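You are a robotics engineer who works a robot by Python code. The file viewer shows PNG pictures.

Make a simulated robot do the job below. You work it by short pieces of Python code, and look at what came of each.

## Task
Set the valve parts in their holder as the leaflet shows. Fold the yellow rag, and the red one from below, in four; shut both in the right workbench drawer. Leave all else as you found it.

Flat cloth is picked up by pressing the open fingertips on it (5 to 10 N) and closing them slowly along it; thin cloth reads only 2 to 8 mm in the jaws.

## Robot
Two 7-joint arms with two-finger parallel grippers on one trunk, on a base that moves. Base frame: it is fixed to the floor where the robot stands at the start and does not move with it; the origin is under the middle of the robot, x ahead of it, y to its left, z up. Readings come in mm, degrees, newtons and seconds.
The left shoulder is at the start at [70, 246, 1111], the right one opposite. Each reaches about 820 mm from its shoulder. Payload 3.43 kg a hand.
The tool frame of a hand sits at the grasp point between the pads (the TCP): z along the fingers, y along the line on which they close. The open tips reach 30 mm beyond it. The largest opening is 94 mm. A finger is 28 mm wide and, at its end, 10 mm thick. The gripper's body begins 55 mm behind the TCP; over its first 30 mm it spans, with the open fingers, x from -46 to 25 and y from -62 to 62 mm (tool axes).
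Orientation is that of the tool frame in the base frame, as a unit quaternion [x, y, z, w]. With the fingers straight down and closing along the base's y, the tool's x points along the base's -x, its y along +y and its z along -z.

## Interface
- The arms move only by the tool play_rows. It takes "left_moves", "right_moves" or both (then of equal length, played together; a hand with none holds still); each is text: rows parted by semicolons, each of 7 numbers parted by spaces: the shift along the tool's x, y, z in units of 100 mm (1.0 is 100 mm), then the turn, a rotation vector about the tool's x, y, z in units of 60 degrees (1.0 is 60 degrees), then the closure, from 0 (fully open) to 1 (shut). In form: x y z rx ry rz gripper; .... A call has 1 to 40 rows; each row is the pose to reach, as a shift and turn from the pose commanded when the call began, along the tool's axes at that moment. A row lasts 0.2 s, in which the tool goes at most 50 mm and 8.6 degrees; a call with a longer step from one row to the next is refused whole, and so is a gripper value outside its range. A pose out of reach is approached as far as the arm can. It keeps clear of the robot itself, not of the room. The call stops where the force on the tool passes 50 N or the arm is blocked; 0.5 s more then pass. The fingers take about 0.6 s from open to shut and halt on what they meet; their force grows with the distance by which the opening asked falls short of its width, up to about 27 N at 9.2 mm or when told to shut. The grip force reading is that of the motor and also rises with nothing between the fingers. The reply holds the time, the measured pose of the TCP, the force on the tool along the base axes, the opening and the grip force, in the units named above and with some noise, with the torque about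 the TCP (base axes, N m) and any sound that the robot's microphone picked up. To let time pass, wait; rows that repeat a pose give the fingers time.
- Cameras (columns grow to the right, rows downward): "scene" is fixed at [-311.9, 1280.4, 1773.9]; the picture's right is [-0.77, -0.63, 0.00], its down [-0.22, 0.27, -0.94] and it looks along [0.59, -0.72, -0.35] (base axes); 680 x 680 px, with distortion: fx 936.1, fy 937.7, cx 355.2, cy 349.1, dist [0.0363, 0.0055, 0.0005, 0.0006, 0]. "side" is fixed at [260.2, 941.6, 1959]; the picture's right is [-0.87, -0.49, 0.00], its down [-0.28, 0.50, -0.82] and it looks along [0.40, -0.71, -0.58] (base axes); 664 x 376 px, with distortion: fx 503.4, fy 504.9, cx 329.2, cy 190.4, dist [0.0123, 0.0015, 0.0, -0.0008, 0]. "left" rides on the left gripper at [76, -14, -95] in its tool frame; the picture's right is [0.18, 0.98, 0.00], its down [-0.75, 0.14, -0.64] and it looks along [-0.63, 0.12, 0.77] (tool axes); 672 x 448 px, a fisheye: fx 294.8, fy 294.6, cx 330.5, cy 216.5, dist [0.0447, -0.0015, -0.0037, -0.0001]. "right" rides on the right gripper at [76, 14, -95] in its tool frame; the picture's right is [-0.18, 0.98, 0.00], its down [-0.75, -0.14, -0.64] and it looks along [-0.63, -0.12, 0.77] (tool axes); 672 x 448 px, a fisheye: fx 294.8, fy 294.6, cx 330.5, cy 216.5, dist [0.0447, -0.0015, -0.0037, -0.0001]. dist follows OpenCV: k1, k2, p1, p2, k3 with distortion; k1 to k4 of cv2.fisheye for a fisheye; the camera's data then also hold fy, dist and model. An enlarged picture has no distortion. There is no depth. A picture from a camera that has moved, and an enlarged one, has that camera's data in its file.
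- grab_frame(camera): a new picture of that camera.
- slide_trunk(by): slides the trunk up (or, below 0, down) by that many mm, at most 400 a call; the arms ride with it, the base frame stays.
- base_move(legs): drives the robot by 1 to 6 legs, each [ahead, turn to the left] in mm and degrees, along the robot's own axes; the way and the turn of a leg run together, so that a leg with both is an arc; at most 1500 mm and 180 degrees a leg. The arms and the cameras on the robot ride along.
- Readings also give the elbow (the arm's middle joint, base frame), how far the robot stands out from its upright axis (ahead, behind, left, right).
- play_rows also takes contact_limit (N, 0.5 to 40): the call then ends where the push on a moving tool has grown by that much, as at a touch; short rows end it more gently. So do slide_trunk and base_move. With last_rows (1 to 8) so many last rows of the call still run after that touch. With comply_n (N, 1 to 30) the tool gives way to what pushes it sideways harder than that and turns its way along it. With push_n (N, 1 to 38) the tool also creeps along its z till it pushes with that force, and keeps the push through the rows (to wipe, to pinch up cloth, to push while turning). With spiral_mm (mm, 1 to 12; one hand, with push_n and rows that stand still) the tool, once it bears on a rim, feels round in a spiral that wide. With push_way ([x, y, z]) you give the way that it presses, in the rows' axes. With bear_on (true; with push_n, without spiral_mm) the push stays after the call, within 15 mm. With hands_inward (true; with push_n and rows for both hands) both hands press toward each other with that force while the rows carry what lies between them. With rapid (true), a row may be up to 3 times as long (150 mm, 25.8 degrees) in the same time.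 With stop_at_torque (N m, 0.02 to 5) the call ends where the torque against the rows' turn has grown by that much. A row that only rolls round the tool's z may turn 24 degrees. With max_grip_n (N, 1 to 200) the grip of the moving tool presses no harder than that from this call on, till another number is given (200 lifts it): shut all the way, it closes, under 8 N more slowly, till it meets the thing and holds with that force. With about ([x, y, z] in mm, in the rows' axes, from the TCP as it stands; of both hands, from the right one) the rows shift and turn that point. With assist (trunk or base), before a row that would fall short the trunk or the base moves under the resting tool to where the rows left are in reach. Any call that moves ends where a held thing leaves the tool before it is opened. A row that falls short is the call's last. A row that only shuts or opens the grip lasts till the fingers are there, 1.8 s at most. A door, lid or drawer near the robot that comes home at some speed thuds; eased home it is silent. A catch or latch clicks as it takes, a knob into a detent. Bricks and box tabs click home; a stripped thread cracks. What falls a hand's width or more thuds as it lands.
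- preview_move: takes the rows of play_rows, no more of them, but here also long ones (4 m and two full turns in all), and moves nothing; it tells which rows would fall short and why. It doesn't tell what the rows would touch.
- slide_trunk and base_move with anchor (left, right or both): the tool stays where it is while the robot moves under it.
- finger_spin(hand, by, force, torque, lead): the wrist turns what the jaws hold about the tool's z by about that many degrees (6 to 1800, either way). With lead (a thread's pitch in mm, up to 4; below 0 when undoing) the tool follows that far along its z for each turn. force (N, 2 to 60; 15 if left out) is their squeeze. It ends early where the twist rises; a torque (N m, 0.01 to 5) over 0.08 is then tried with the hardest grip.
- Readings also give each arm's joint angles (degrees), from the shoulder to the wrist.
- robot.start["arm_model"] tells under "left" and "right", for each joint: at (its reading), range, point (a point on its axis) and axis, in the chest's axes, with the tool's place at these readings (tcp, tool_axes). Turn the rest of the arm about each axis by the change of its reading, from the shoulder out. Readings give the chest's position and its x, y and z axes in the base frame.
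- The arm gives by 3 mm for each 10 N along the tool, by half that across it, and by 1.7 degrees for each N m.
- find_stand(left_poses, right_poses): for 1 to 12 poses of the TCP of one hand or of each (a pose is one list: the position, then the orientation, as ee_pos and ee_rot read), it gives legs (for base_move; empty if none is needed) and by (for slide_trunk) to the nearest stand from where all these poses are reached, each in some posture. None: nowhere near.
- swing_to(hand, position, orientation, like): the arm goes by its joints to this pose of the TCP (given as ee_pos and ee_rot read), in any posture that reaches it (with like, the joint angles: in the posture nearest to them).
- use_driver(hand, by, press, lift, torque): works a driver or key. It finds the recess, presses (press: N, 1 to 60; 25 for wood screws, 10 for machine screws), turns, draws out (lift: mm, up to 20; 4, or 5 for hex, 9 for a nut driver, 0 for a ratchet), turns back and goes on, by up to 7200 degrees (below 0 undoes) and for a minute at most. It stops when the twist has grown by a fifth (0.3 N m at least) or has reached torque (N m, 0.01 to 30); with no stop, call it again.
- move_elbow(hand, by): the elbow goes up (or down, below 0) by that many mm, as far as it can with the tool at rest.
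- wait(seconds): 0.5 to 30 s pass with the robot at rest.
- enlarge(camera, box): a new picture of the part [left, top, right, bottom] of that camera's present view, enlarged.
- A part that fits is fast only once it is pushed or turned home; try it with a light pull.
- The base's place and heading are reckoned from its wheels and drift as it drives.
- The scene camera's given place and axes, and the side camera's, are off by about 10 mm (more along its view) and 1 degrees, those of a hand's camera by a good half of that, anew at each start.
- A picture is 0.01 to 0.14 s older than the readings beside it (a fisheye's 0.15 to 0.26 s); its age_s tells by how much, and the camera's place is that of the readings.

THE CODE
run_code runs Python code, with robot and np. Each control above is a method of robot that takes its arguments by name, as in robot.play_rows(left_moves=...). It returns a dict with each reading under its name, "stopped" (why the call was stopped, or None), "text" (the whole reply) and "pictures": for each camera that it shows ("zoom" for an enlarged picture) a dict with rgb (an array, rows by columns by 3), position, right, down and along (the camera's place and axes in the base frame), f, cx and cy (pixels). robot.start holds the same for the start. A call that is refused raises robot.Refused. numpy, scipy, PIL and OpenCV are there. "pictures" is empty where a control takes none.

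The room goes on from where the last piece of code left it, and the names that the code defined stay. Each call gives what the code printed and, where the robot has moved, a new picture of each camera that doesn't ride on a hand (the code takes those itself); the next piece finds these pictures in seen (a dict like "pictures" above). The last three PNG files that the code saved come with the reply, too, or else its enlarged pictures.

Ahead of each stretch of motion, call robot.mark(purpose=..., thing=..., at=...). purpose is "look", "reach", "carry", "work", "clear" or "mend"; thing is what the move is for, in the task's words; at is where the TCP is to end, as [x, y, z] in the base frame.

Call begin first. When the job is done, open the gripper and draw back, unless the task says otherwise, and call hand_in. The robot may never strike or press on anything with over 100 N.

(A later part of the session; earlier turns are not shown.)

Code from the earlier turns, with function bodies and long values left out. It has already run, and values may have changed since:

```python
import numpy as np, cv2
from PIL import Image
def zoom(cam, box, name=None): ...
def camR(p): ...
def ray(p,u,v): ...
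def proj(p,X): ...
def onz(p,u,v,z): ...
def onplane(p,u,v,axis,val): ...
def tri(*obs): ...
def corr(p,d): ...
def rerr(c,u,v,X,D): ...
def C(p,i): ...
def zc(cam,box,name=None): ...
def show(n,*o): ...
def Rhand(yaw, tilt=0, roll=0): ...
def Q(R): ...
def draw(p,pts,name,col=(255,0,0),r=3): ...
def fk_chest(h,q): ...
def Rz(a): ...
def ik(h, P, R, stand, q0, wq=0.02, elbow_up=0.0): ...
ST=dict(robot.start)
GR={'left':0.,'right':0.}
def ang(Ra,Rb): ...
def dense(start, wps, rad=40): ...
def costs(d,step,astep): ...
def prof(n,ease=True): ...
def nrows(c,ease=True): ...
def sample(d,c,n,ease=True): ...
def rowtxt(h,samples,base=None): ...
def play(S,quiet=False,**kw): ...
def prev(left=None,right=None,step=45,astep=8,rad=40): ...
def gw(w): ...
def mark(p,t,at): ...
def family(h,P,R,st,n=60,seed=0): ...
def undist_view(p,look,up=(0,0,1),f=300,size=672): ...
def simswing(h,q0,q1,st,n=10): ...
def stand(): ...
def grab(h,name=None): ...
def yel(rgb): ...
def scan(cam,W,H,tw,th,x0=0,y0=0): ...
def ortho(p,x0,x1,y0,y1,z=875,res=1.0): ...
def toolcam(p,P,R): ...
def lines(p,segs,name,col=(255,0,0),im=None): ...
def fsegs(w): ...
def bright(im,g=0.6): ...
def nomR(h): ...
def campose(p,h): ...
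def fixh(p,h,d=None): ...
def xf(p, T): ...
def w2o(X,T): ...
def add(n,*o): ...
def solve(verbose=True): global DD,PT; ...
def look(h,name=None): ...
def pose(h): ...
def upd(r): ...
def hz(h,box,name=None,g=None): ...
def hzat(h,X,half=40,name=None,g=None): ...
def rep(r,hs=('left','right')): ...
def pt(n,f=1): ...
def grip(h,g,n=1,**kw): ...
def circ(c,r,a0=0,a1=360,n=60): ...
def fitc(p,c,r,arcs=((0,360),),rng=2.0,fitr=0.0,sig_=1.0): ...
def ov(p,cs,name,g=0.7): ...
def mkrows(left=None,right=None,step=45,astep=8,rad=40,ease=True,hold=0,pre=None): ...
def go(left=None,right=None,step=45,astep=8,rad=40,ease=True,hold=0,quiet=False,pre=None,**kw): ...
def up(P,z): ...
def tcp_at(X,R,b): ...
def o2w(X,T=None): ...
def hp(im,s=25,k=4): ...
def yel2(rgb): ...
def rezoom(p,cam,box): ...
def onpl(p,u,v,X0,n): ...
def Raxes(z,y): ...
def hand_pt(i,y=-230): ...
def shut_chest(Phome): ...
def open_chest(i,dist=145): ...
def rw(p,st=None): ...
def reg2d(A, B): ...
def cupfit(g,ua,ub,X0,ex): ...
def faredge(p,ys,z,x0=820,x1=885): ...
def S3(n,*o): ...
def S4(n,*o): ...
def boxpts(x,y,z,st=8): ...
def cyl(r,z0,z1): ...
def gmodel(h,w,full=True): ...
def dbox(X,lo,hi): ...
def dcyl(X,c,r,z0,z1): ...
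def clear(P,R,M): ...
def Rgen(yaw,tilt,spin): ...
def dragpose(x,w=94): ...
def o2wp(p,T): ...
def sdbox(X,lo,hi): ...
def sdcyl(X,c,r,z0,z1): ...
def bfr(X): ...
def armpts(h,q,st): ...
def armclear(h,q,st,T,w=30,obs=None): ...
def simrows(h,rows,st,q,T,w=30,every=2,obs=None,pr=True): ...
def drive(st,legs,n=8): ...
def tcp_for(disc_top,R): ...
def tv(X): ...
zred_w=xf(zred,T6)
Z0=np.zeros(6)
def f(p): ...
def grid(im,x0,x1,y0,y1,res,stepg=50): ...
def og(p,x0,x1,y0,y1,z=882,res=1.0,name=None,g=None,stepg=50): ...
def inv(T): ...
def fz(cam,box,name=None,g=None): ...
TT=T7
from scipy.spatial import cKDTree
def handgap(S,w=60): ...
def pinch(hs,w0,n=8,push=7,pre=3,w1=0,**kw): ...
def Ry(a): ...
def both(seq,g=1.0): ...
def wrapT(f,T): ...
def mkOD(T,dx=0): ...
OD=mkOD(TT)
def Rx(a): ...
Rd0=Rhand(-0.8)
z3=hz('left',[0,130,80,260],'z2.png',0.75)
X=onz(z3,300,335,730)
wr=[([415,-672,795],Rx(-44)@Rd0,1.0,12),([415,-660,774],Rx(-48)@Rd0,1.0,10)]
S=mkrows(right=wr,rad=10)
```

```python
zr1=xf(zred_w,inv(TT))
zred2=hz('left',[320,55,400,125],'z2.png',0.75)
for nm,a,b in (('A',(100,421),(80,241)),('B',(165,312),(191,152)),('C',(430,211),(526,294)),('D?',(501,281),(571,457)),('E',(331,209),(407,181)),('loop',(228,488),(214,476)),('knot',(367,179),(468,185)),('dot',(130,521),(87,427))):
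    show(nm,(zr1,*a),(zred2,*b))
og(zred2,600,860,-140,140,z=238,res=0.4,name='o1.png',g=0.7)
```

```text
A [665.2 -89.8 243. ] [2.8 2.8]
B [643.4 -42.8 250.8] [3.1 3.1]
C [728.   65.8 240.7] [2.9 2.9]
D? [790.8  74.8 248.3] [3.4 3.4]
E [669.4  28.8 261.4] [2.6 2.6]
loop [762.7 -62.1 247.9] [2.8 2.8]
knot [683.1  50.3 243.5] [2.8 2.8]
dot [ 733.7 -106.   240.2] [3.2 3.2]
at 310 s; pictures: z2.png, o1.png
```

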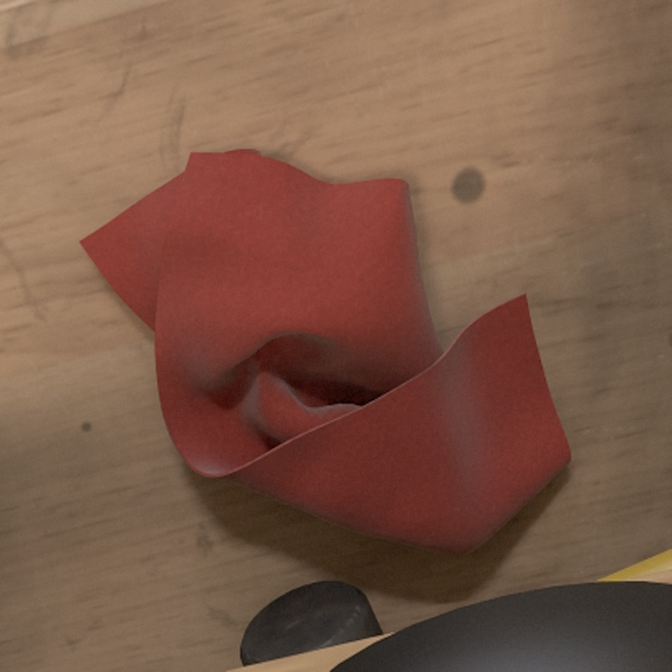

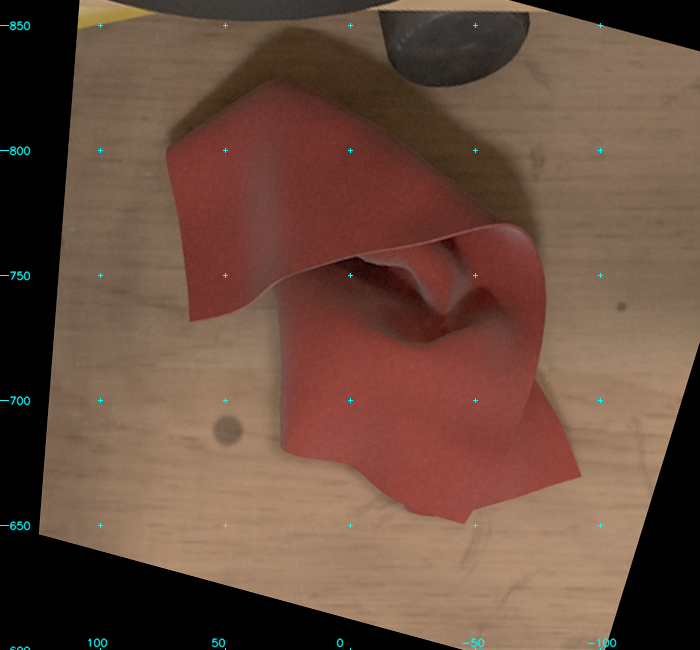

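```python
st=stand(); PL,RL=pose('left'); PR,RR=pose('right')
PLw=rw((85,505,860)); RLw=Rhand(st[2]-55)
wl=[(rw((270,430,950)),Rhand(st[2]-38),gw(50),40),(PLw,RLw,gw(50),40)]
PRw=rw((335,-385,1000)); RRw=Rhand(st[2]+5)
wr=[(PR+[0,55,32],RR,gw(36),18),([415,-600,900],Rx(-25)@Rd0,gw(40),35),(PRw,RRw,gw(50),35)]
S=mkrows(left=wl,right=wr,rad=40)
S['right']=[(PR+[0,4,1],RR,gw(22)),(PR+[0,10,4],RR,gw(34))]+[(p+np.array([0,10,4])*max(0,1-i/4),R_,g_ if i>3 else gw(35)) for i,(p,R_,g_) in enumerate(S['right'])]
S['left']=[(PL,RL,GR['left'])]*2+S['left']
qL,m=simrows('left',S['left'],st,np.array(ST['left_joint angles']),Z0,w=50,every=3,obs=OD)
qR,m2=simrows('right',S['right'],st,np.array(ST['right_joint angles']),Z0,w=36,every=2,obs=OD)
print(m,m2,robot.preview_move(left_moves=rowtxt('left',S['left']),right_moves=rowtxt('right',S['right']))['text'])
G=drive(st,[(-65,-34)])[-1]; print(G)
CH=boxpts((-130,135),(-165,165),(-185,90))
def chestclear(e,obs):
    X=CH@Rz(e[2]).T+[e[0],e[1],e[3]]; d={k:f(X).min() for k,f in obs.items()}; k=min(d,key=d.get); return round(d[k]),k
for z_ in (1220,1100,1000,900,800,700):
    e=(*G[:3],z_); print(z_,armclear('left',qL,e,Z0,50,OD),armclear('right',qR,e,Z0,50,OD),chestclear(e,OD))
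q=qL; e=(*G[:3],700); P0=rw((85,505,340),e)
for s in np.linspace(0,1,6):
    q,er,pts=ik('left',P0*(1-s)+np.array([755,55,272])*s,Rhand(-90),e,q); print(np.round(q),round(er,1),np.round(pts[3]),armclear('left',q,e,Z0,50,OD))
```

```text
0 [441.0, -20.0, 1019.0] e 0.5 elb [208.0, 254.0, 1218.0] q [82, 89, 95, 144, -67, -98, 60] (122, 'bottle')
3 [424.0, 20.0, 1002.0] e 2.2 elb [164.0, 257.0, 1224.0] q [78, 98, 95, 144, -68, -95, 47] (115, 'benchtop')
6 [381.0, 120.0, 959.0] e 0.0 elb [78.0, 243.0, 1240.0] q [77, 116, 86, 140, -73, -88, 15] (76, 'vise')
9 [293.0, 178.0, 911.0] e 0.0 elb [-5.0, 199.0, 1254.0] q [76, 134, 71, 140, -85, -76, -16] (96, 'vise')
12 [203.0, 218.0, 866.0] e 0.0 elb [-53.0, 153.0, 1264.0] q [75, 147, 59, 134, -93, -63, -47] (171, 'vise')
13 [190.0, 224.0, 860.0] e 0.0 elb [-51.0, 152.0, 1272.0] q [73, 147, 58, 132, -93, -58, -51] (184, 'vise')
0 [415.0, -656.0, 775.0] e 0.0 elb [284.0, -754.0, 1099.0] q [52, 56, 76, 109, -103, -128, 116] (10, 'dfloor')
2 [415.0, -644.0, 782.0] e 0.0 elb [289.0, -751.0, 1098.0] q [53, 55, 76, 110, -100, -131, 119] (17, 'dfloor')
4 [415.0, -622.0, 795.0] e 0.0 elb [298.0, -744.0, 1097.0] q [54, 53, 76, 112, -94, -137, 125] (19, 'dfront')
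6 [415.0, -607.0, 823.0] e 0.0 elb [299.0, -750.0, 1109.0] q [57, 55, 77, 118, -88, -140, 127] (38, 'dfront')
8 [415.0, -603.0, 883.0] e 0.0 elb [256.0, -788.0, 1152.0] q [60, 68, 87, 131, -87, -126, 111] (58, 'benchtop')
10 [413.0, -630.0, 941.0] e 0.0 elb [183.0, -815.0, 1203.0] q [66, 87, 95, 137, -80, -108, 86] (92, 'benchtop')
12 [410.0, -666.0, 989.0] e 0.0 elb [119.0, -815.0, 1231.0] q [72, 100, 99, 135, -66, -100, 62] (120, 'benchtop')
13 [410.0, -674.0, 1000.0] e 0.0 elb [108.0, -814.0, 1234.0] q [73, 103, 99, 134, -62, -99, 57] (127, 'benchtop')
69 10 every row is in reach
(np.float64(27.11324907168026), np.float64(-257.11953984914567), -35.931295211917515, 1219.5)
1220 (65, 'vise') (209, 'dfront') (221, 'dfront')
1100 (66, 'vise') (155, 'dfront') (117, 'dfront')
1000 (65, 'benchtop') (113, 'dfront') (79, 'dfront')
900 (77, 'apron') (107, 'dpull') (79, 'dfront')
800 (78, 'apron') (116, 'dpull') (79, 'dfront')
700 (126, 'dfront') (118, 'dfront') (79, 'dfront')
[ 73. 147.  58. 132. -93. -58. -51.] 0.0 [153. 177. 753.] (126, 'dfront')
[ 77. 132.  61. 122. -88. -61. -45.] 0.0 [222. 191. 726.] (102, 'apron')
[ 81. 119.  61. 110. -82. -63. -44.] 0.0 [290. 186. 705.] (54, 'shelf')
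[ 83. 105.  59.  94. -74. -62. -48.] 0.0 [356. 163. 690.] (35, 'shelf')
[ 81.  89.  58.  75. -62. -60. -56.] 0.0 [421. 118. 680.] (14, 'apron')
[ 70.  70.  64.  46. -43. -64. -69.] 0.0 [474.  48. 645.] (8, 'shelf')
at 310 s; pictures: scene, side
```

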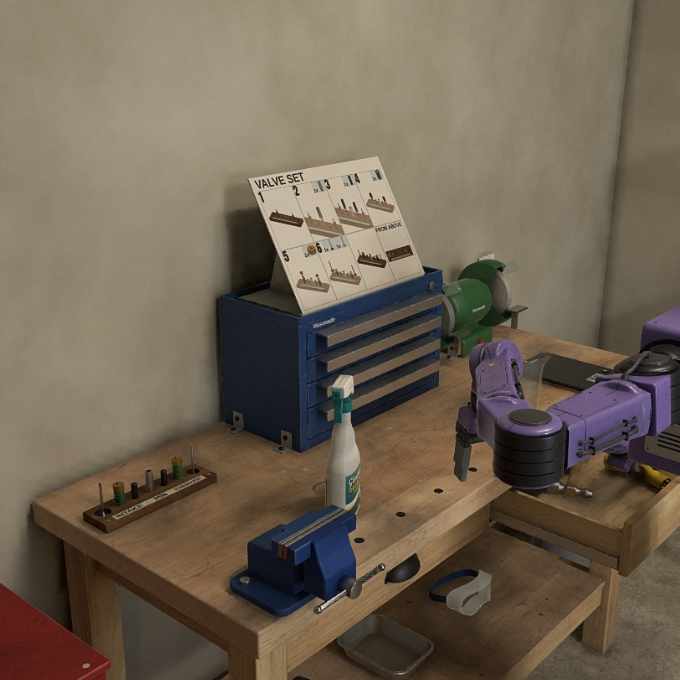

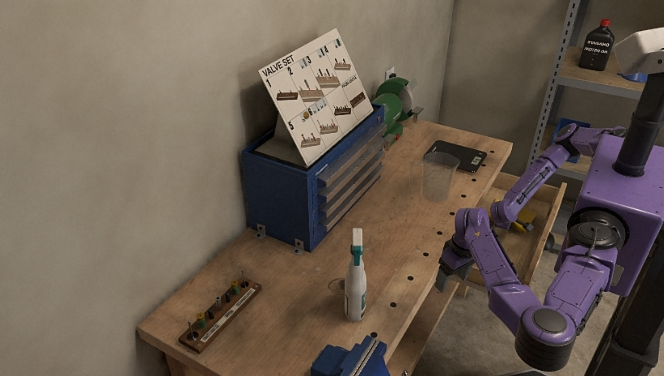

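```python
wr=[(PR+[0,55,32],RR,gw(36),18),([415,-600,900],Rx(-25)@Rd0,gw(40),35),(PRw,RRw,gw(60),35)]
S=mkrows(right=wr,rad=40)
S['right']=[(PR+[0,4,1],RR,gw(22)),(PR+[0,10,4],RR,gw(34))]+[(p+np.array([0,10,4])*max(0,1-i/4),R_,g_ if i>3 else gw(35)) for i,(p,R_,g_) in enumerate(S['right'])]
mark('clear','yellow rag',PRw)
r=play(S)
pR=look('right','R.png')
z4=fz('side',[485,180,550,240],'z1.png',0.6)
z6=hzat('left',[420,-730,735],34,'z2.png',0.6)
```

```text
t 313.6 stopped: None
  right [409.83, -672.08, 1000.3] z [-0.0, -0.004, -1.0] w 61.0 gf 0.0 F [-0.2, 0.2, -0.5] M [0.02, -0.04, -0.01] elb [111.0, -814.0, 1236.0] q [ 71. 102. 102. 134. -62. -99.  58.]
  | right joints allow a turn about the tool's z of: [110.0, -230.0]
  chest [87.6, -277.9, 1220.1]
at 314 s; pictures: scene, side, R.png, z1.png, z2.png
```

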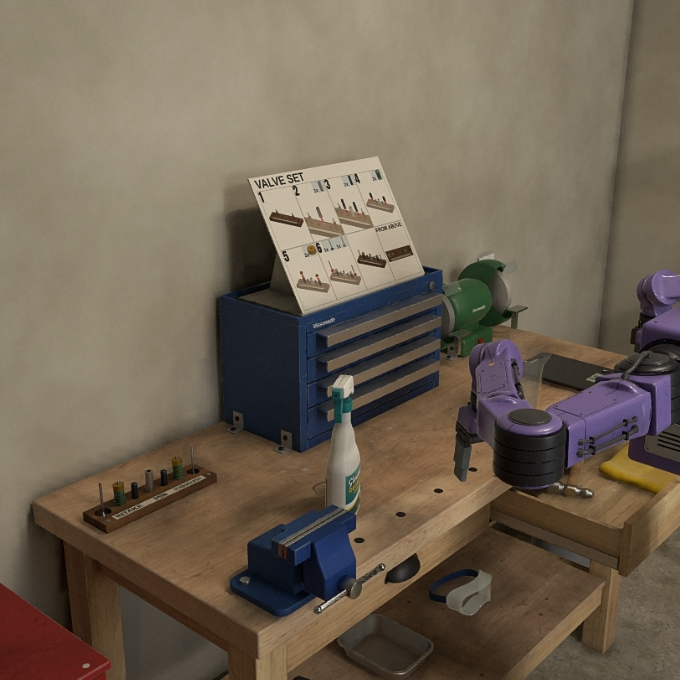

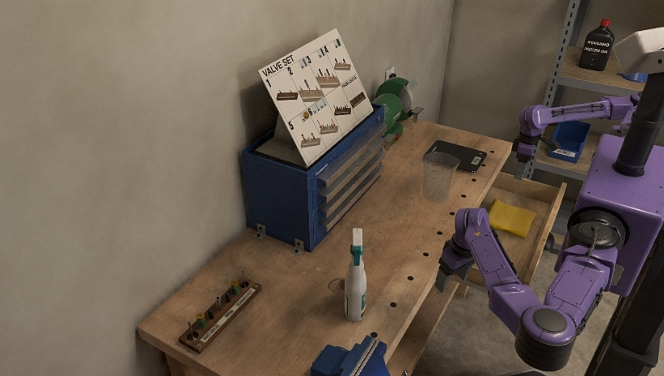

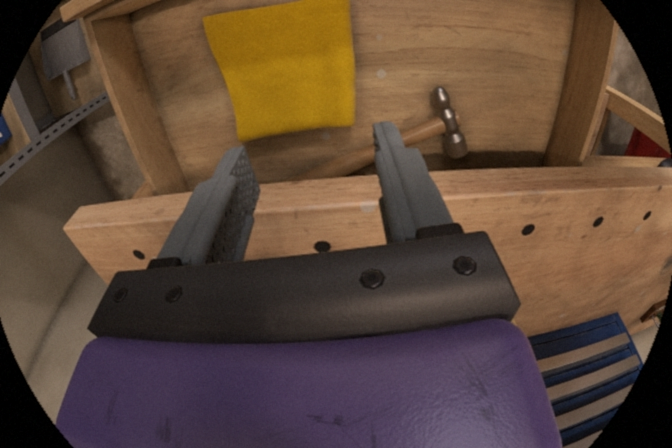

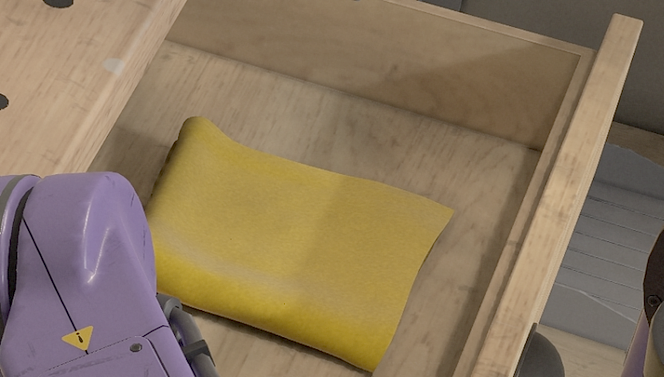

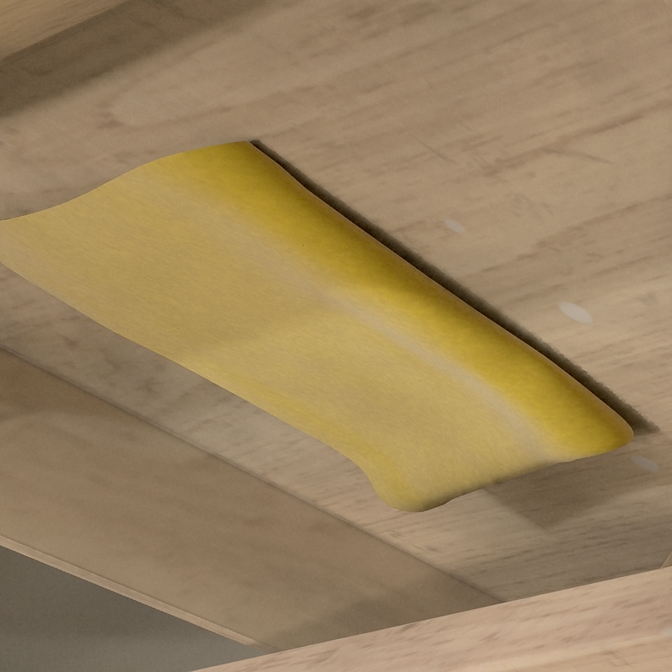

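```python
zy=hz('right',[195,0,365,150],'z1.png',0.6)
og(zy,290,540,-860,-600,z=738,res=0.4,name='o1.png',g=0.6)
z7=fz('scene',[590,435,680,505],'z2.png',0.55)
```

```text
at 314 s; pictures: z1.png, o1.png, z2.png
```

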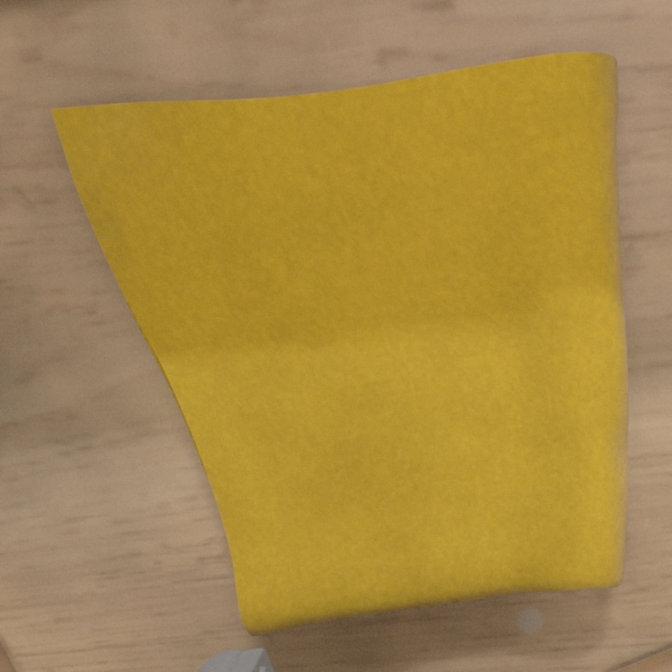

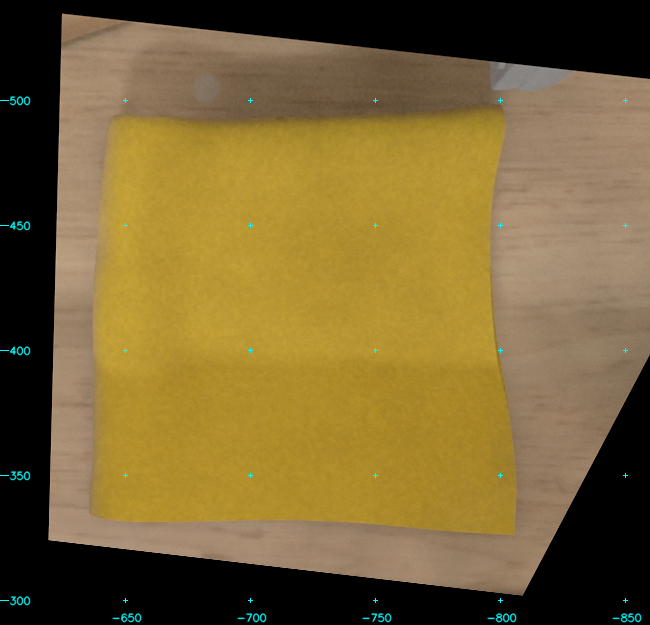

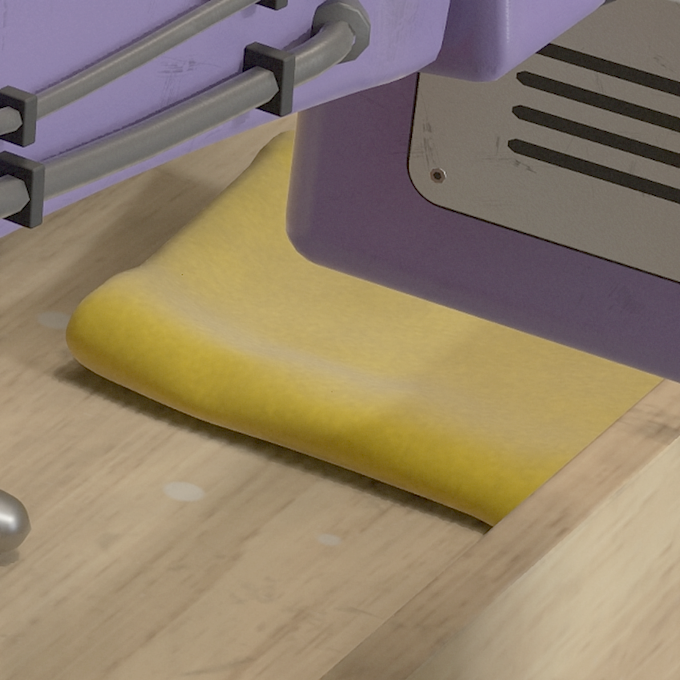

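```python
show('front right corner',(zy,52,108),(z4,454,210))
show('far right corner',(zy,250,632),(z4,193,118))
show('far right corner L',(z6,408,511),(z4,193,118))
show('far right corner LR',(z6,408,511),(zy,250,632))
show('far left',(z6,633,432),(zy,621,582))
show('floor spot',(z6,574,312),(pR,381,74))
show('floor spot2',(z6,645,463),(zy,530,621))
z8=fz('side',[484,190,524,225],'z1.png',0.5)
z9=hzat('left',[490,-740,745],16,'z2.png',0.5)
```

```text
front right corner [ 328.4 -807.3  731.5] [2.5 2.5]
far right corner [ 493.2 -795.9  749.7] [1.4 1.4]
far right corner L [ 493.6 -787.7  756. ] [0.4 0.4]
far right corner LR [ 493.2 -794.8  751.9] [2.3 2.3]
far left [ 495.3 -643.6  731.2] [0. 0.]
floor spot [ 434.8 -604.4  719.3] [2.1 2.1]
floor spot2 [ 516.4 -684.   718.7] [2.3 2.3]
at 314 s; pictures: z1.png, z2.png
```

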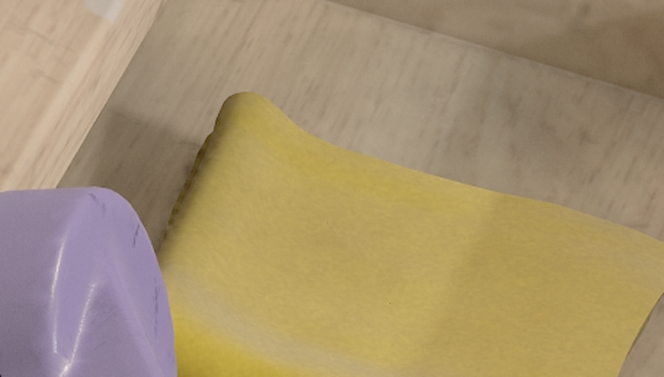

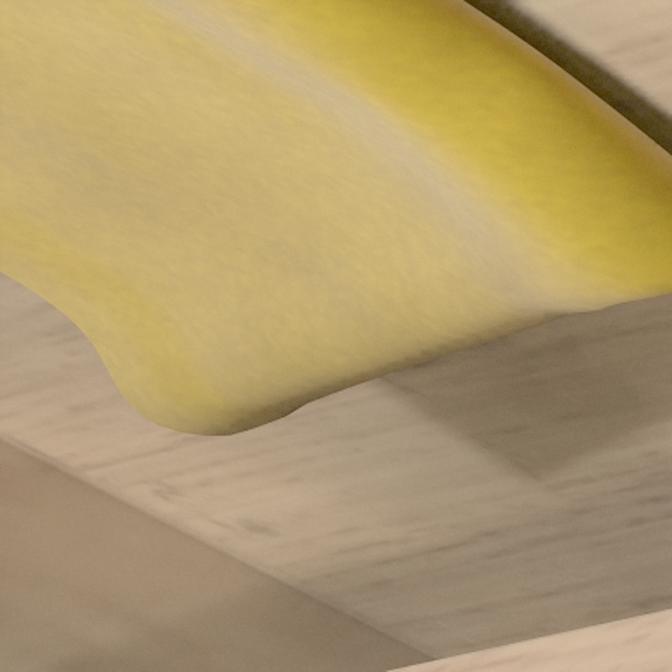

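```python
OD['apron']=lambda X:np.minimum(sdbox(X,(560,-320,695),(1100,400,835)),sdbox(X,(532,-30,745),(570,110,790)))
OD['shelf']=lambda X:sdbox(X,(596,-1000,190),(1100,400,238))
st=stand(); PL,RL=pose('left')
PLw=rw((142,510,930)); RLw=Rhand(st[2]-28)
wl=[(rw((290,420,975)),Rhand(st[2]-25,3),gw(50),35),(PLw,RLw,gw(50),35)]
S=mkrows(left=wl,rad=60)
qL,m=simrows('left',S['left'],st,np.array(ST['left_joint angles']),Z0,w=50,every=2,obs=OD)
qR=np.array(ST['right_joint angles'])
print(m,robot.preview_move(left_moves=rowtxt('left',S['left']))['text'])
for e in drive(st,[(-60,-30)],n=3): print(np.round(e),armclear('left',qL,e,Z0,50,OD),armclear('right',qR,e,Z0,60,OD))
G=e
for z_ in (1100,1000,900,800,700,630):
    e=(*G[:3],z_); print(z_,armclear('left',qL,e,Z0,50,OD),armclear('right',qR,e,Z0,60,OD),chestclear(e,OD))
q=qL; P0=rw((142,510,340),e)
for s in np.linspace(0,1,6):
    q,er,pts=ik('left',P0*(1-s)+np.array([755,55,272])*s,Rhand(-60-30*s),e,q); print(np.round(q),round(er,1),np.round(pts[3]),armclear('left',q,e,Z0,50,{k:v for k,v in OD.items() if k!='shelf'}))
```

```text
0 [437.0, -8.0, 1016.0] e 1.2 elb [195.0, 256.0, 1220.0] q [81, 92, 95, 144, -67, -97, 57] (120, 'bottle')
2 [420.0, 46.0, 1000.0] e 0.0 elb [136.0, 255.0, 1229.0] q [79, 104, 93, 144, -69, -93, 43] (118, 'benchtop')
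4 [398.0, 105.0, 982.0] e 0.0 elb [86.0, 245.0, 1237.0] q [79, 114, 89, 141, -70, -90, 29] (87, 'vise')
6 [357.0, 153.0, 965.0] e 0.0 elb [34.0, 225.0, 1244.0] q [79, 125, 83, 140, -72, -87, 15] (60, 'vise')
8 [305.0, 189.0, 948.0] e 0.0 elb [-16.0, 192.0, 1249.0] q [79, 137, 78, 139, -76, -83, 1] (78, 'vise')
10 [257.0, 220.0, 933.0] e 0.0 elb [-48.0, 161.0, 1250.0] q [80, 145, 73, 137, -78, -81, -12] (121, 'vise')
11 [247.0, 227.0, 930.0] e 0.0 elb [-53.0, 155.0, 1252.0] q [80, 147, 72, 136, -78, -80, -15] (131, 'vise')
60 every row is in reach
[  68. -275.  -12. 1220.] (68, 'vise') (142, 'dfront')
[  49. -270.  -22. 1220.] (56, 'vise') (142, 'dfront')
[  31. -261.  -32. 1220.] (68, 'benchtop') (180, 'dfront')
1100 (25, 'benchtop') (114, 'dfront') (118, 'dfront')
1000 (34, 'apron') (74, 'dfront') (81, 'dfront')
900 (37, 'benchtop') (74, 'dfront') (81, 'dfront')
800 (45, 'apron') (76, 'dfront') (81, 'dfront')
700 (89, 'apron') (76, 'dfront') (81, 'dfront')
630 (130, 'apron') (97, 'dfront') (81, 'dfront')
[ 79. 147.  72. 136. -78. -80. -15.] 0.0 [125. 185. 663.] (130, 'apron')
[ 82. 132.  73. 126. -76. -81. -16.] 0.0 [199. 201. 645.] (107, 'apron')
[ 85. 118.  72. 113. -74. -81. -21.] 0.0 [268. 199. 631.] (117, 'apron')
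[ 87. 105.  70.  98. -70. -79. -30.] 0.0 [333. 180. 623.] (108, 'apron')
[ 85.  90.  69.  80. -64. -76. -42.] 0.0 [395. 144. 617.] (79, 'apron')
[ 79.  74.  71.  56. -54. -76. -57.] 0.0 [451.  87. 601.] (69, 'apron')
at 314 s; pictures: scene, side
```

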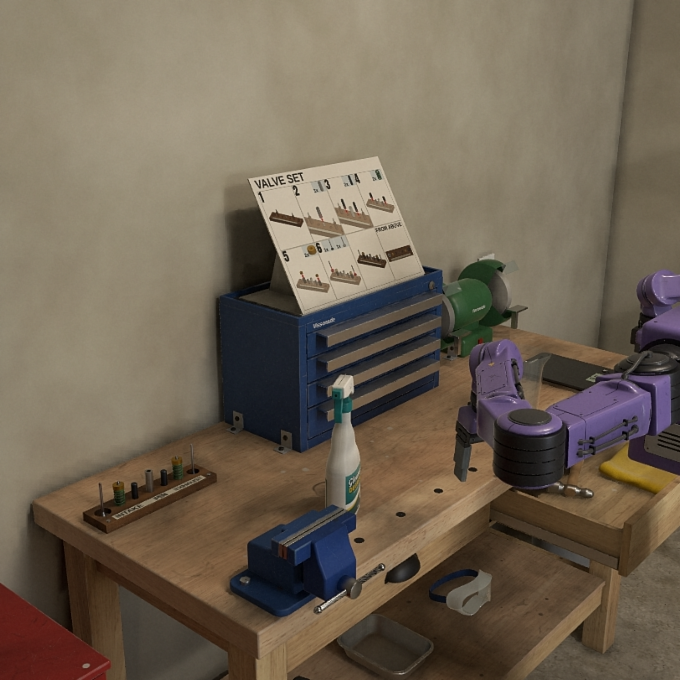

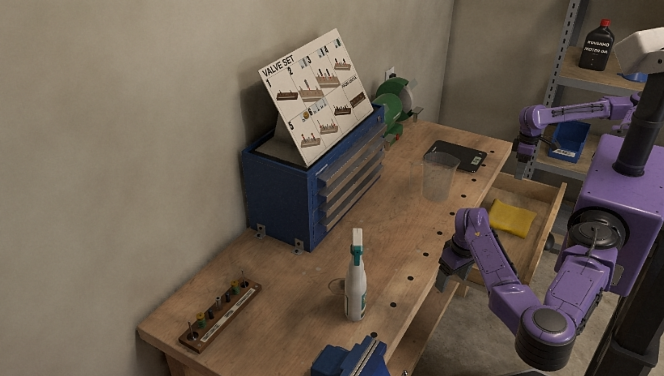

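```python
mark('reach','red rag',[755,55,272])
r=play(S,quiet=True)
r=upd(robot.base_move(legs=[[-60,-28.5]])); rep(r); st=stand(); print(st)
qL=np.array(ST['left_joint angles']); qR=np.array(ST['right_joint angles'])
for z_ in (1100,1000,900,800,700,630):
    e=(*st[:3],z_); print(z_,armclear('left',qL,e,Z0,50,OD),armclear('right',qR,e,Z0,60,OD),chestclear(e,OD))
pL=look('left','L.png'); pR=look('right','R.png')
```

```text
t 318.6 stopped: None
  left [413.26, 103.35, 929.88] z [-0.001, -0.003, -1.0] w 50.0 gf 0.1 F [2.0, -3.1, 2.2] M [0.48, 0.29, 0.06] elb [126.0, 186.0, 1272.0] q [ 74. 146.  75. 136. -77. -75. -16.]
  right [121.32, -763.44, 999.73] z [-0.004, -0.004, -1.0] w 61.0 gf 0.1 F [-0.1, -0.3, 0.0] M [0.05, -0.02, 0.0] elb [-209.0, -742.0, 1236.0] q [ 71. 102. 102. 134. -62. -99.  58.]
  chest [29.9, -261.4, 1219.6]
(29.9, -261.4, -30.830122303225036, 1219.6)
1100 (31, 'benchtop') (107, 'dfront') (119, 'dfront')
1000 (40, 'apron') (66, 'dfront') (83, 'dfront')
900 (43, 'benchtop') (66, 'dfront') (83, 'dfront')
800 (52, 'apron') (67, 'dfront') (83, 'dfront')
700 (93, 'apron') (67, 'dfront') (83, 'dfront')
630 (134, 'apron') (91, 'dfront') (83, 'dfront')
at 319 s; pictures: scene, side, L.png, R.png
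```

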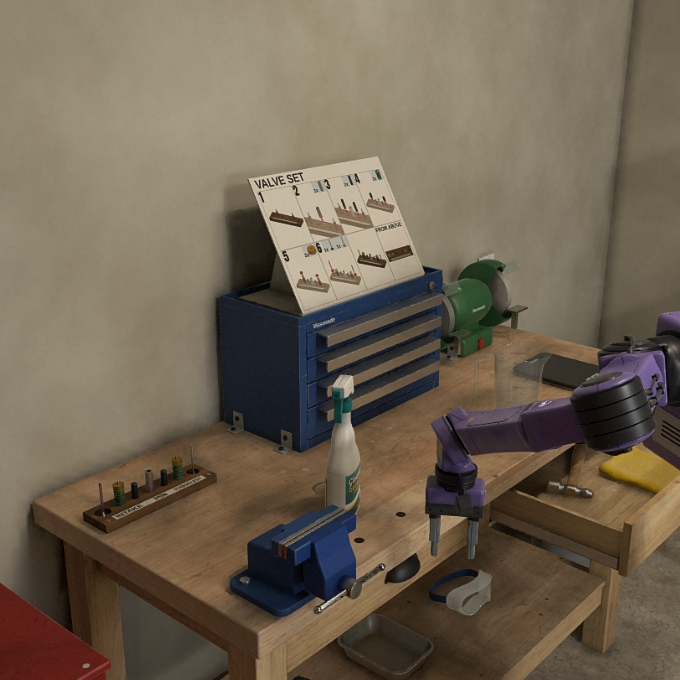

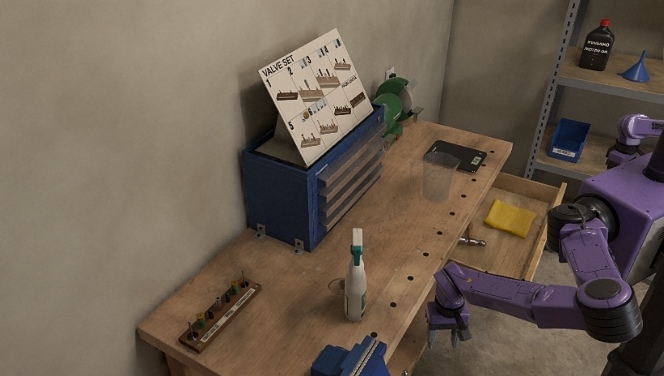

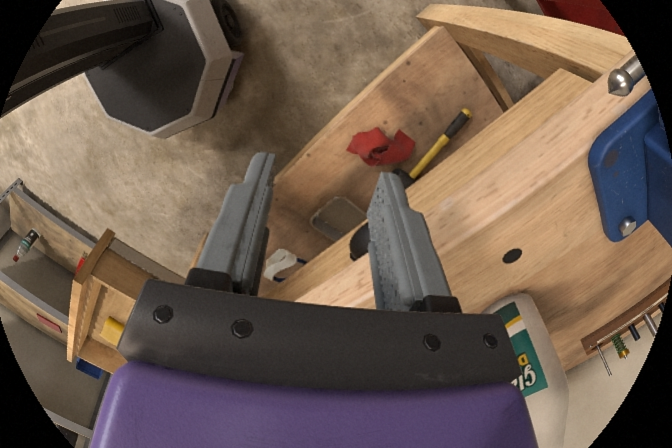

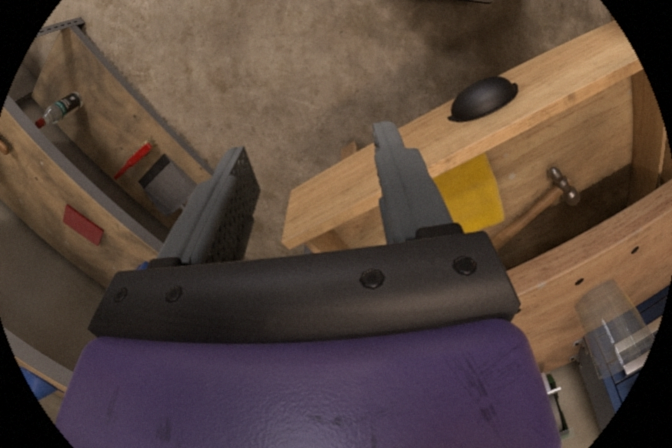

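```python
print(onz(pL,512,256,878.5),w2o(PT['dog0'],TT)); print(onz(pR,291,190,708),onz(pR,281,243,828))
zrA=hz('left',[335,105,425,185],None)
r=upd(robot.slide_trunk(by=-400)); print(r['stopped'],r['chest position'])
zrB=hzat('left',[720,0,245],70,'z1.png',0.7)
if not r['stopped']:
    r=upd(robot.slide_trunk(by=-180)); rep(r)
    pL=look('left','L.png')
    zrC=hzat('left',[720,0,245],60,'z2.png',0.7)
```

```text
[581.6 147.4 878.5] [582.1 151.3 878.6]
[ 253.3 -929.2  708. ] [ 253.4 -928.9  828. ]
None [29.9, -261.3, 819.5]
t 326.6 stopped: None
  left [413.34, 103.58, 350.45] z [-0.001, -0.002, -1.0] w 50.0 gf 0.0 F [2.2, -2.3, 2.5] M [0.37, 0.33, 0.05] elb [126.0, 186.0, 692.0] q [ 74. 146.  75. 136. -77. -75. -16.]
  right [121.77, -763.55, 420.46] z [-0.003, -0.004, -1.0] w 61.0 gf 0.1 F [-0.4, -0.8, 0.1] M [0.1, -0.05, -0.01] elb [-209.0, -743.0, 656.0] q [ 71. 102. 102. 134. -62. -99.  58.]
  chest [29.9, -261.3, 640.0]
at 327 s; pictures: scene, side, z1.png, L.png, z2.png
```

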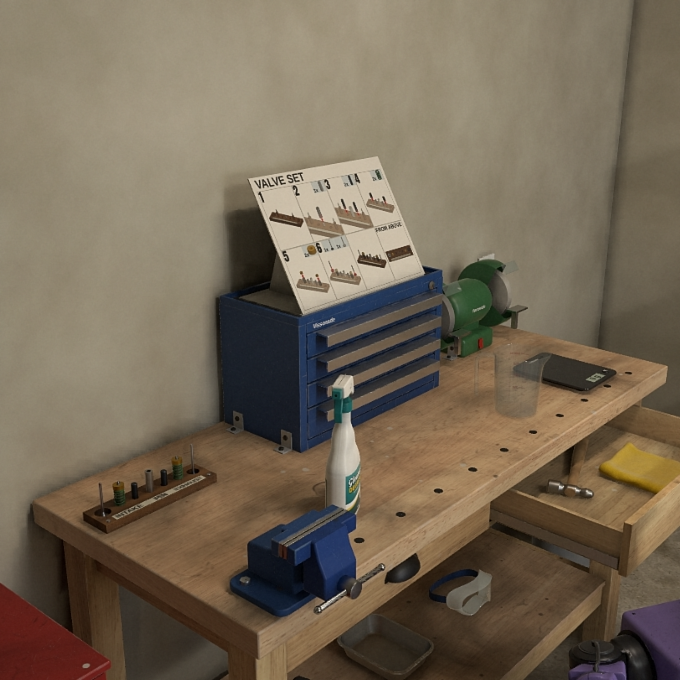

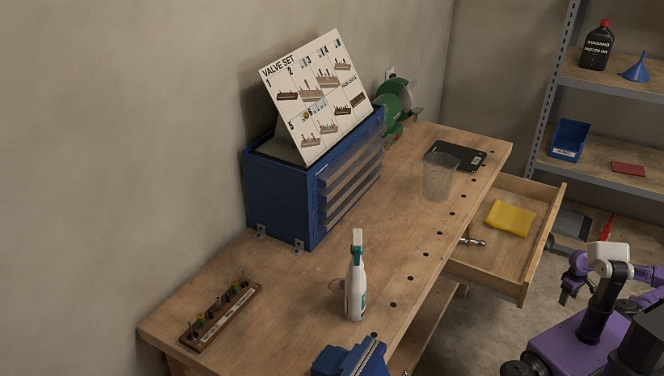

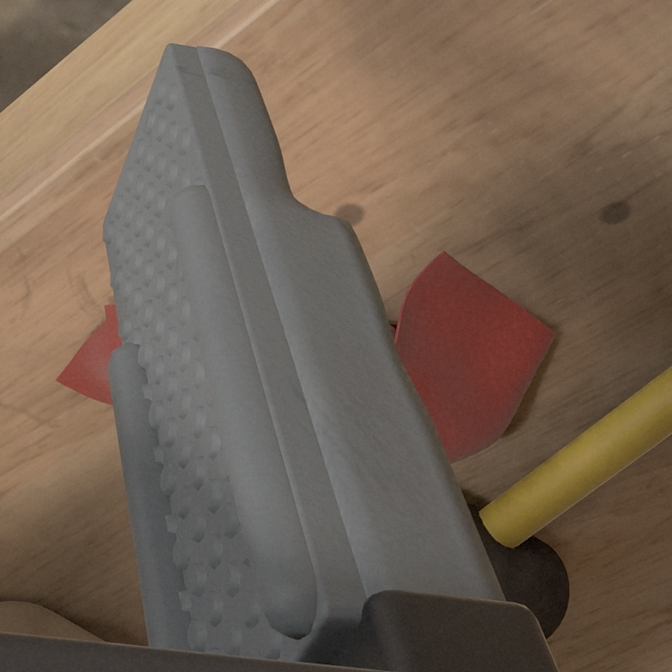

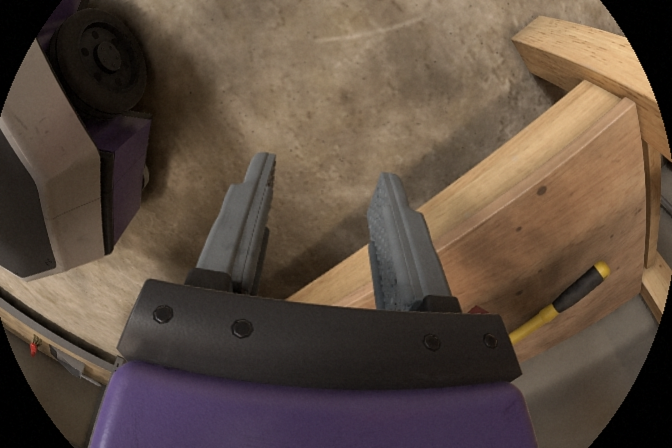

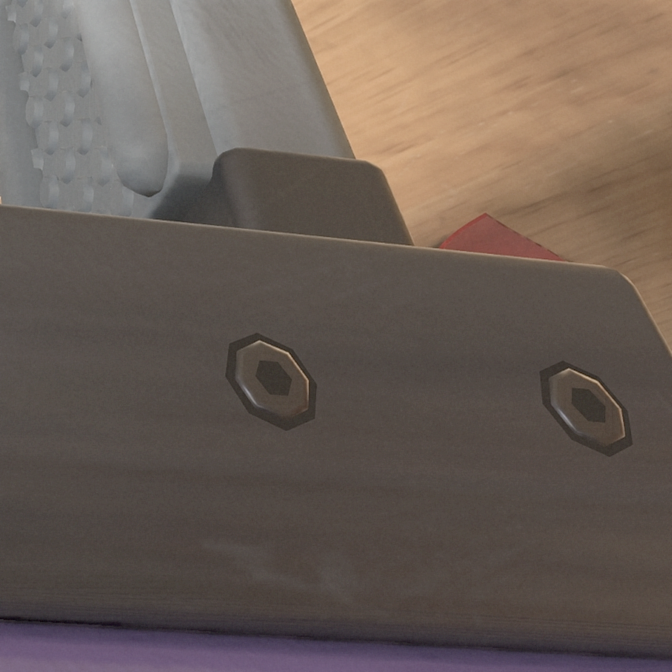

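```python
show('C',(zrB,445,251),(zrC,485,213))
Pa=np.array([750,58,335.]); Ra=Rhand(-82)
S=mkrows(left=[(Pa,Ra,gw(50),40)])
qL,m=simrows('left',S['left'],stand(),np.array(ST['left_joint angles']),Z0,w=50,every=2,obs=OD)
print(robot.preview_move(left_moves=rowtxt('left',S['left']))['text'])
if m>30:
    r=play(S)
    pL=look('left','L.png')
    zrD=hzat('left',[745,30,245],85,'z2.png',0.7)
```

```text
C [729.7  61.5 242.8] [0.3 0.3]
0 [428.0, 102.0, 350.0] e 0.0 elb [141.0, 191.0, 689.0] q [75, 142, 75, 134, -77, -76, -16] (119, 'apron')
2 [492.0, 93.0, 347.0] e 0.0 elb [205.0, 204.0, 672.0] q [76, 129, 78, 125, -73, -79, -15] (86, 'apron')
4 [564.0, 83.0, 344.0] e 0.0 elb [273.0, 199.0, 655.0] q [78, 115, 80, 112, -70, -82, -19] (76, 'shelf')
6 [636.0, 73.0, 340.0] e 0.0 elb [337.0, 179.0, 641.0] q [80, 102, 81, 96, -66, -84, -25] (72, 'shelf')
8 [708.0, 64.0, 337.0] e 0.0 elb [397.0, 142.0, 629.0] q [80, 88, 81, 77, -61, -85, -35] (55, 'apron')
10 [750.0, 58.0, 335.0] e 0.0 elb [432.0, 109.0, 620.0] q [80, 78, 82, 62, -58, -87, -42] (47, 'apron')
every row is in reach
t 329.4 stopped: None
  left [749.38, 58.44, 334.4] z [-0.0, -0.004, -1.0] w 50.0 gf 0.0 F [1.0, -1.8, 1.2] M [0.27, 0.14, 0.02] elb [432.0, 108.0, 621.0] q [ 81.  78.  80.  62. -57. -86. -43.]
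  | left joints allow a turn about the tool's z of: [130.0, -210.0]
  chest [29.9, -261.3, 640.0]
at 329 s; pictures: scene, side, L.png, z2.png
```

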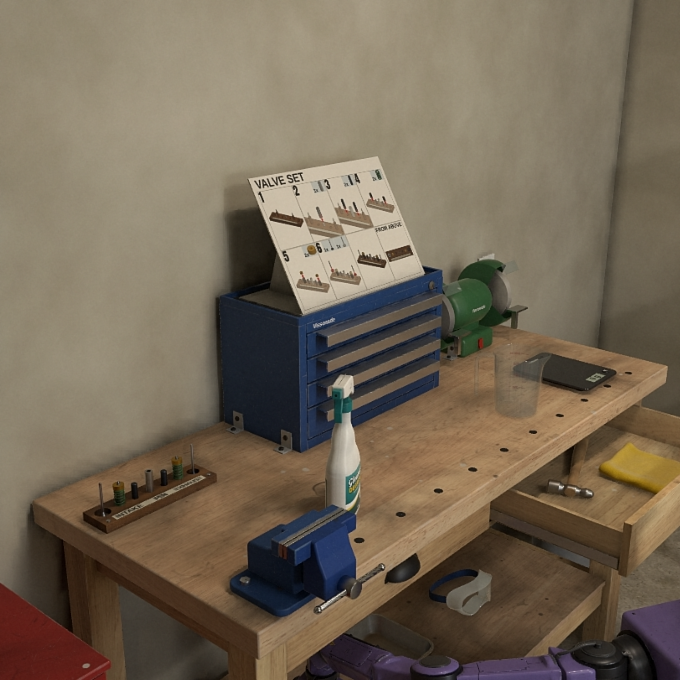

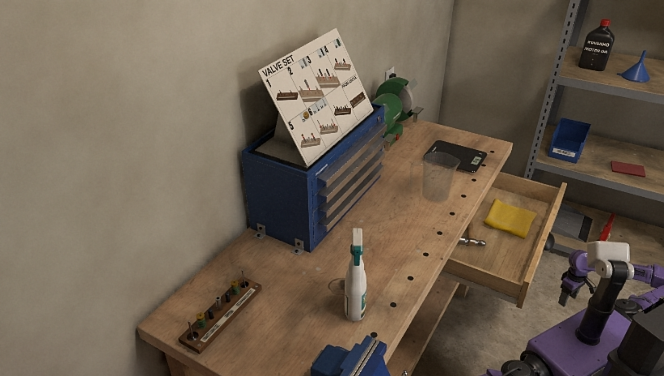

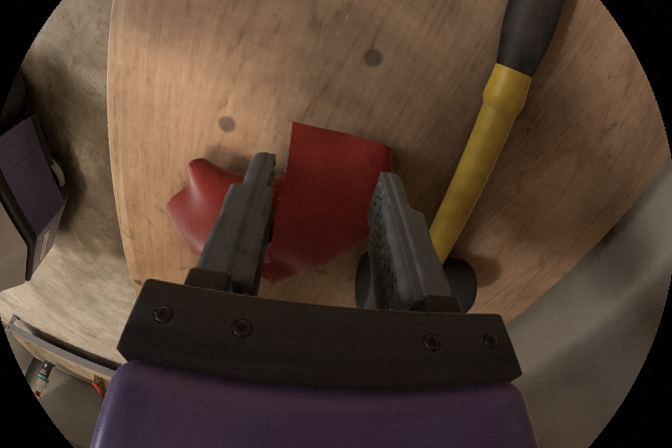

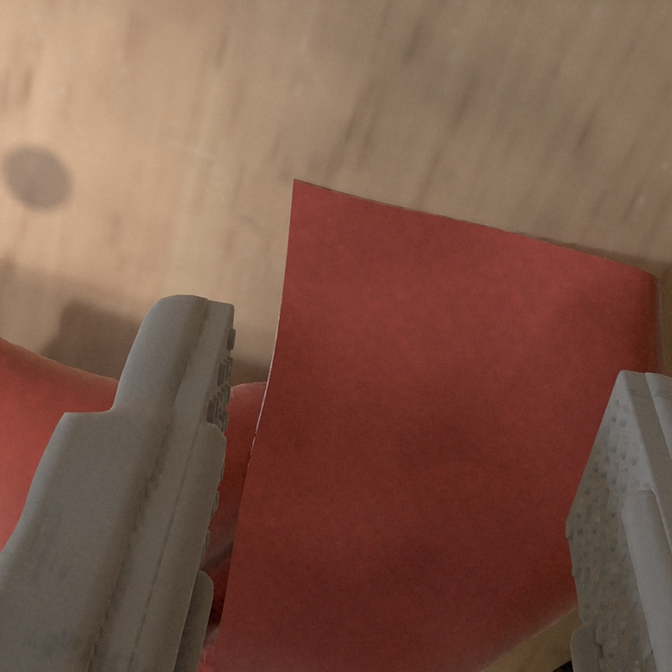

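```python
Cc=show('C',(zrB,445,251),(zrC,485,213),(zrD,294,180))
Dd=show('D',(zrB,557,335),(zrD,659,276))
kn=show('knot',(zrB,347,214),(zrD,38,178)); k2=show('knot2',(zrB,615,212),(pL,372,57))
# profile of the front edge (C -> loop): match rays of the left view against the curve seen in the earlier views
def curve_depth(pa,pts_a,pb,curve_b,z0=235,z1=300):
    cb=np.array(curve_b,float); cb=np.vstack([np.linspace(cb[i],cb[i+1],30) for i in range(len(cb)-1)]); t=cKDTree(cb)
    for u in pts_a:
        zs_=np.arange(z0,z1,0.25); X=np.array([onz(pa,*u,z) for z in zs_]); d=t.query(proj(pb,X))[0]; i=d.argmin(); print(u,np.round(X[i],1),round(d[i],1))
curve_depth(zrD,[(294,180),(286,260),(279,320),(268,385),(255,440),(243,510),(228,590)],zred2,[(526,294),(500,305),(480,316),(462,334),(440,361),(420,375),(380,397),(330,423),(280,446),(235,472)])
zE=hzat('left',[775,70,245],30,'z1.png',0.6)
Image.fromarray(bright(zrA['rgb'],0.6)).save('z2.png')
```

```text
C [726.2  62.1 245.4] [0.8 0.8 0.8]
D [790.   70.7 256.6] [0.4 0.4]
knot [683.8  46.7 244.2] [0.3 0.3]
knot2 [757.8 117.9 246.5] [0.6 0.6]
(294, 180) [725.9  63.7 251.2] 0.2
(286, 260) [728.2  49.5 252. ] 0.1
(279, 320) [729.7  41.  258. ] 0.3
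(268, 385) [730.6  33.6 267.8] 0.4
(255, 440) [730.8  27.8 276.5] 0.2
(243, 510) [731.9  17.  282.5] 0.0
(228, 590) [733.2   2.5 287.8] 0.3
at 329 s; pictures: z1.png, z2.png
```

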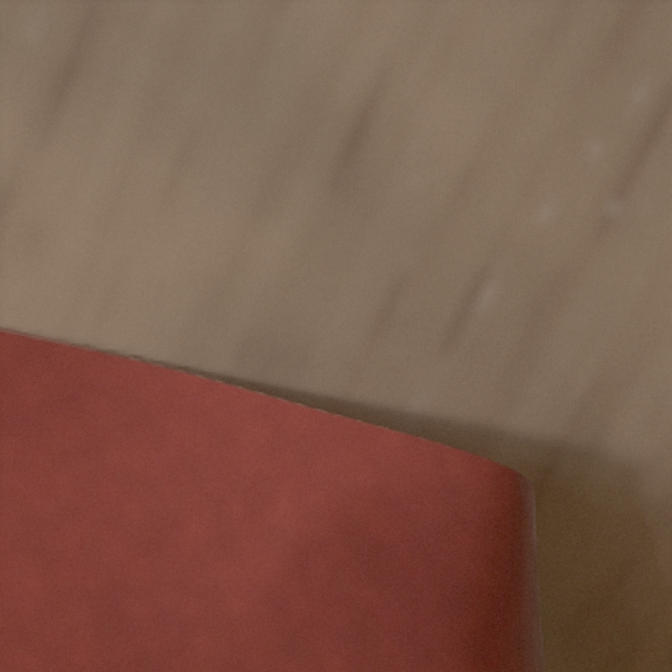

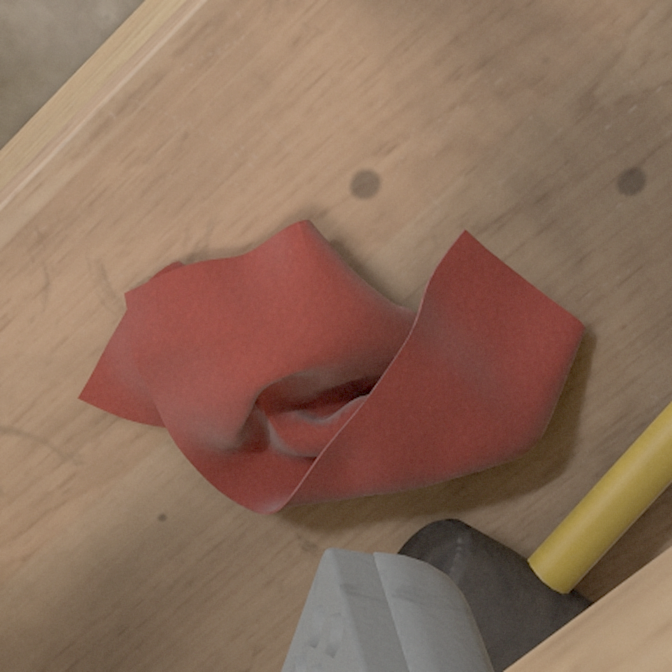

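```python
Rp=Ry(-1.8)@Rhand(-82)
Pp=np.array([758.5,59,245.7])-Rp[:,2]*32
mark('reach','red rag',Pp)
r=go(left=[(up(Pp,292),Rp,gw(42),18)],quiet=True)
r=go(left=[(up(Pp,272),Rp,gw(42))],step=4,contact_limit=4)
zE=hzat('left',[758,58,250],70,'z1.png',0.6)
```

```text
t 332.6 stopped: stopped in row 7 (left hand): the force on the tool changed by as much as was asked; the commanded pose now lies on the row's line, as far along as the tool got
  left [757.66, 58.91, 278.42] z [0.029, 0.002, -1.0] w 42.7 gf 0.1 F [0.6, -0.4, 1.1] M [0.08, 0.04, -0.01] elb [447.0, 87.0, 603.0] q [ 75.  72.  77.  54. -56. -75. -50.]
  | left joints allow a turn about the tool's z of: [120.0, -220.0]
  | stopped in row 7 (left hand): the force on the tool changed by as much as was asked; the commanded pose now lies on the row's line, as far along as the tool got
  chest [29.9, -261.4, 640.0]
at 333 s; pictures: scene, side, z1.png
```

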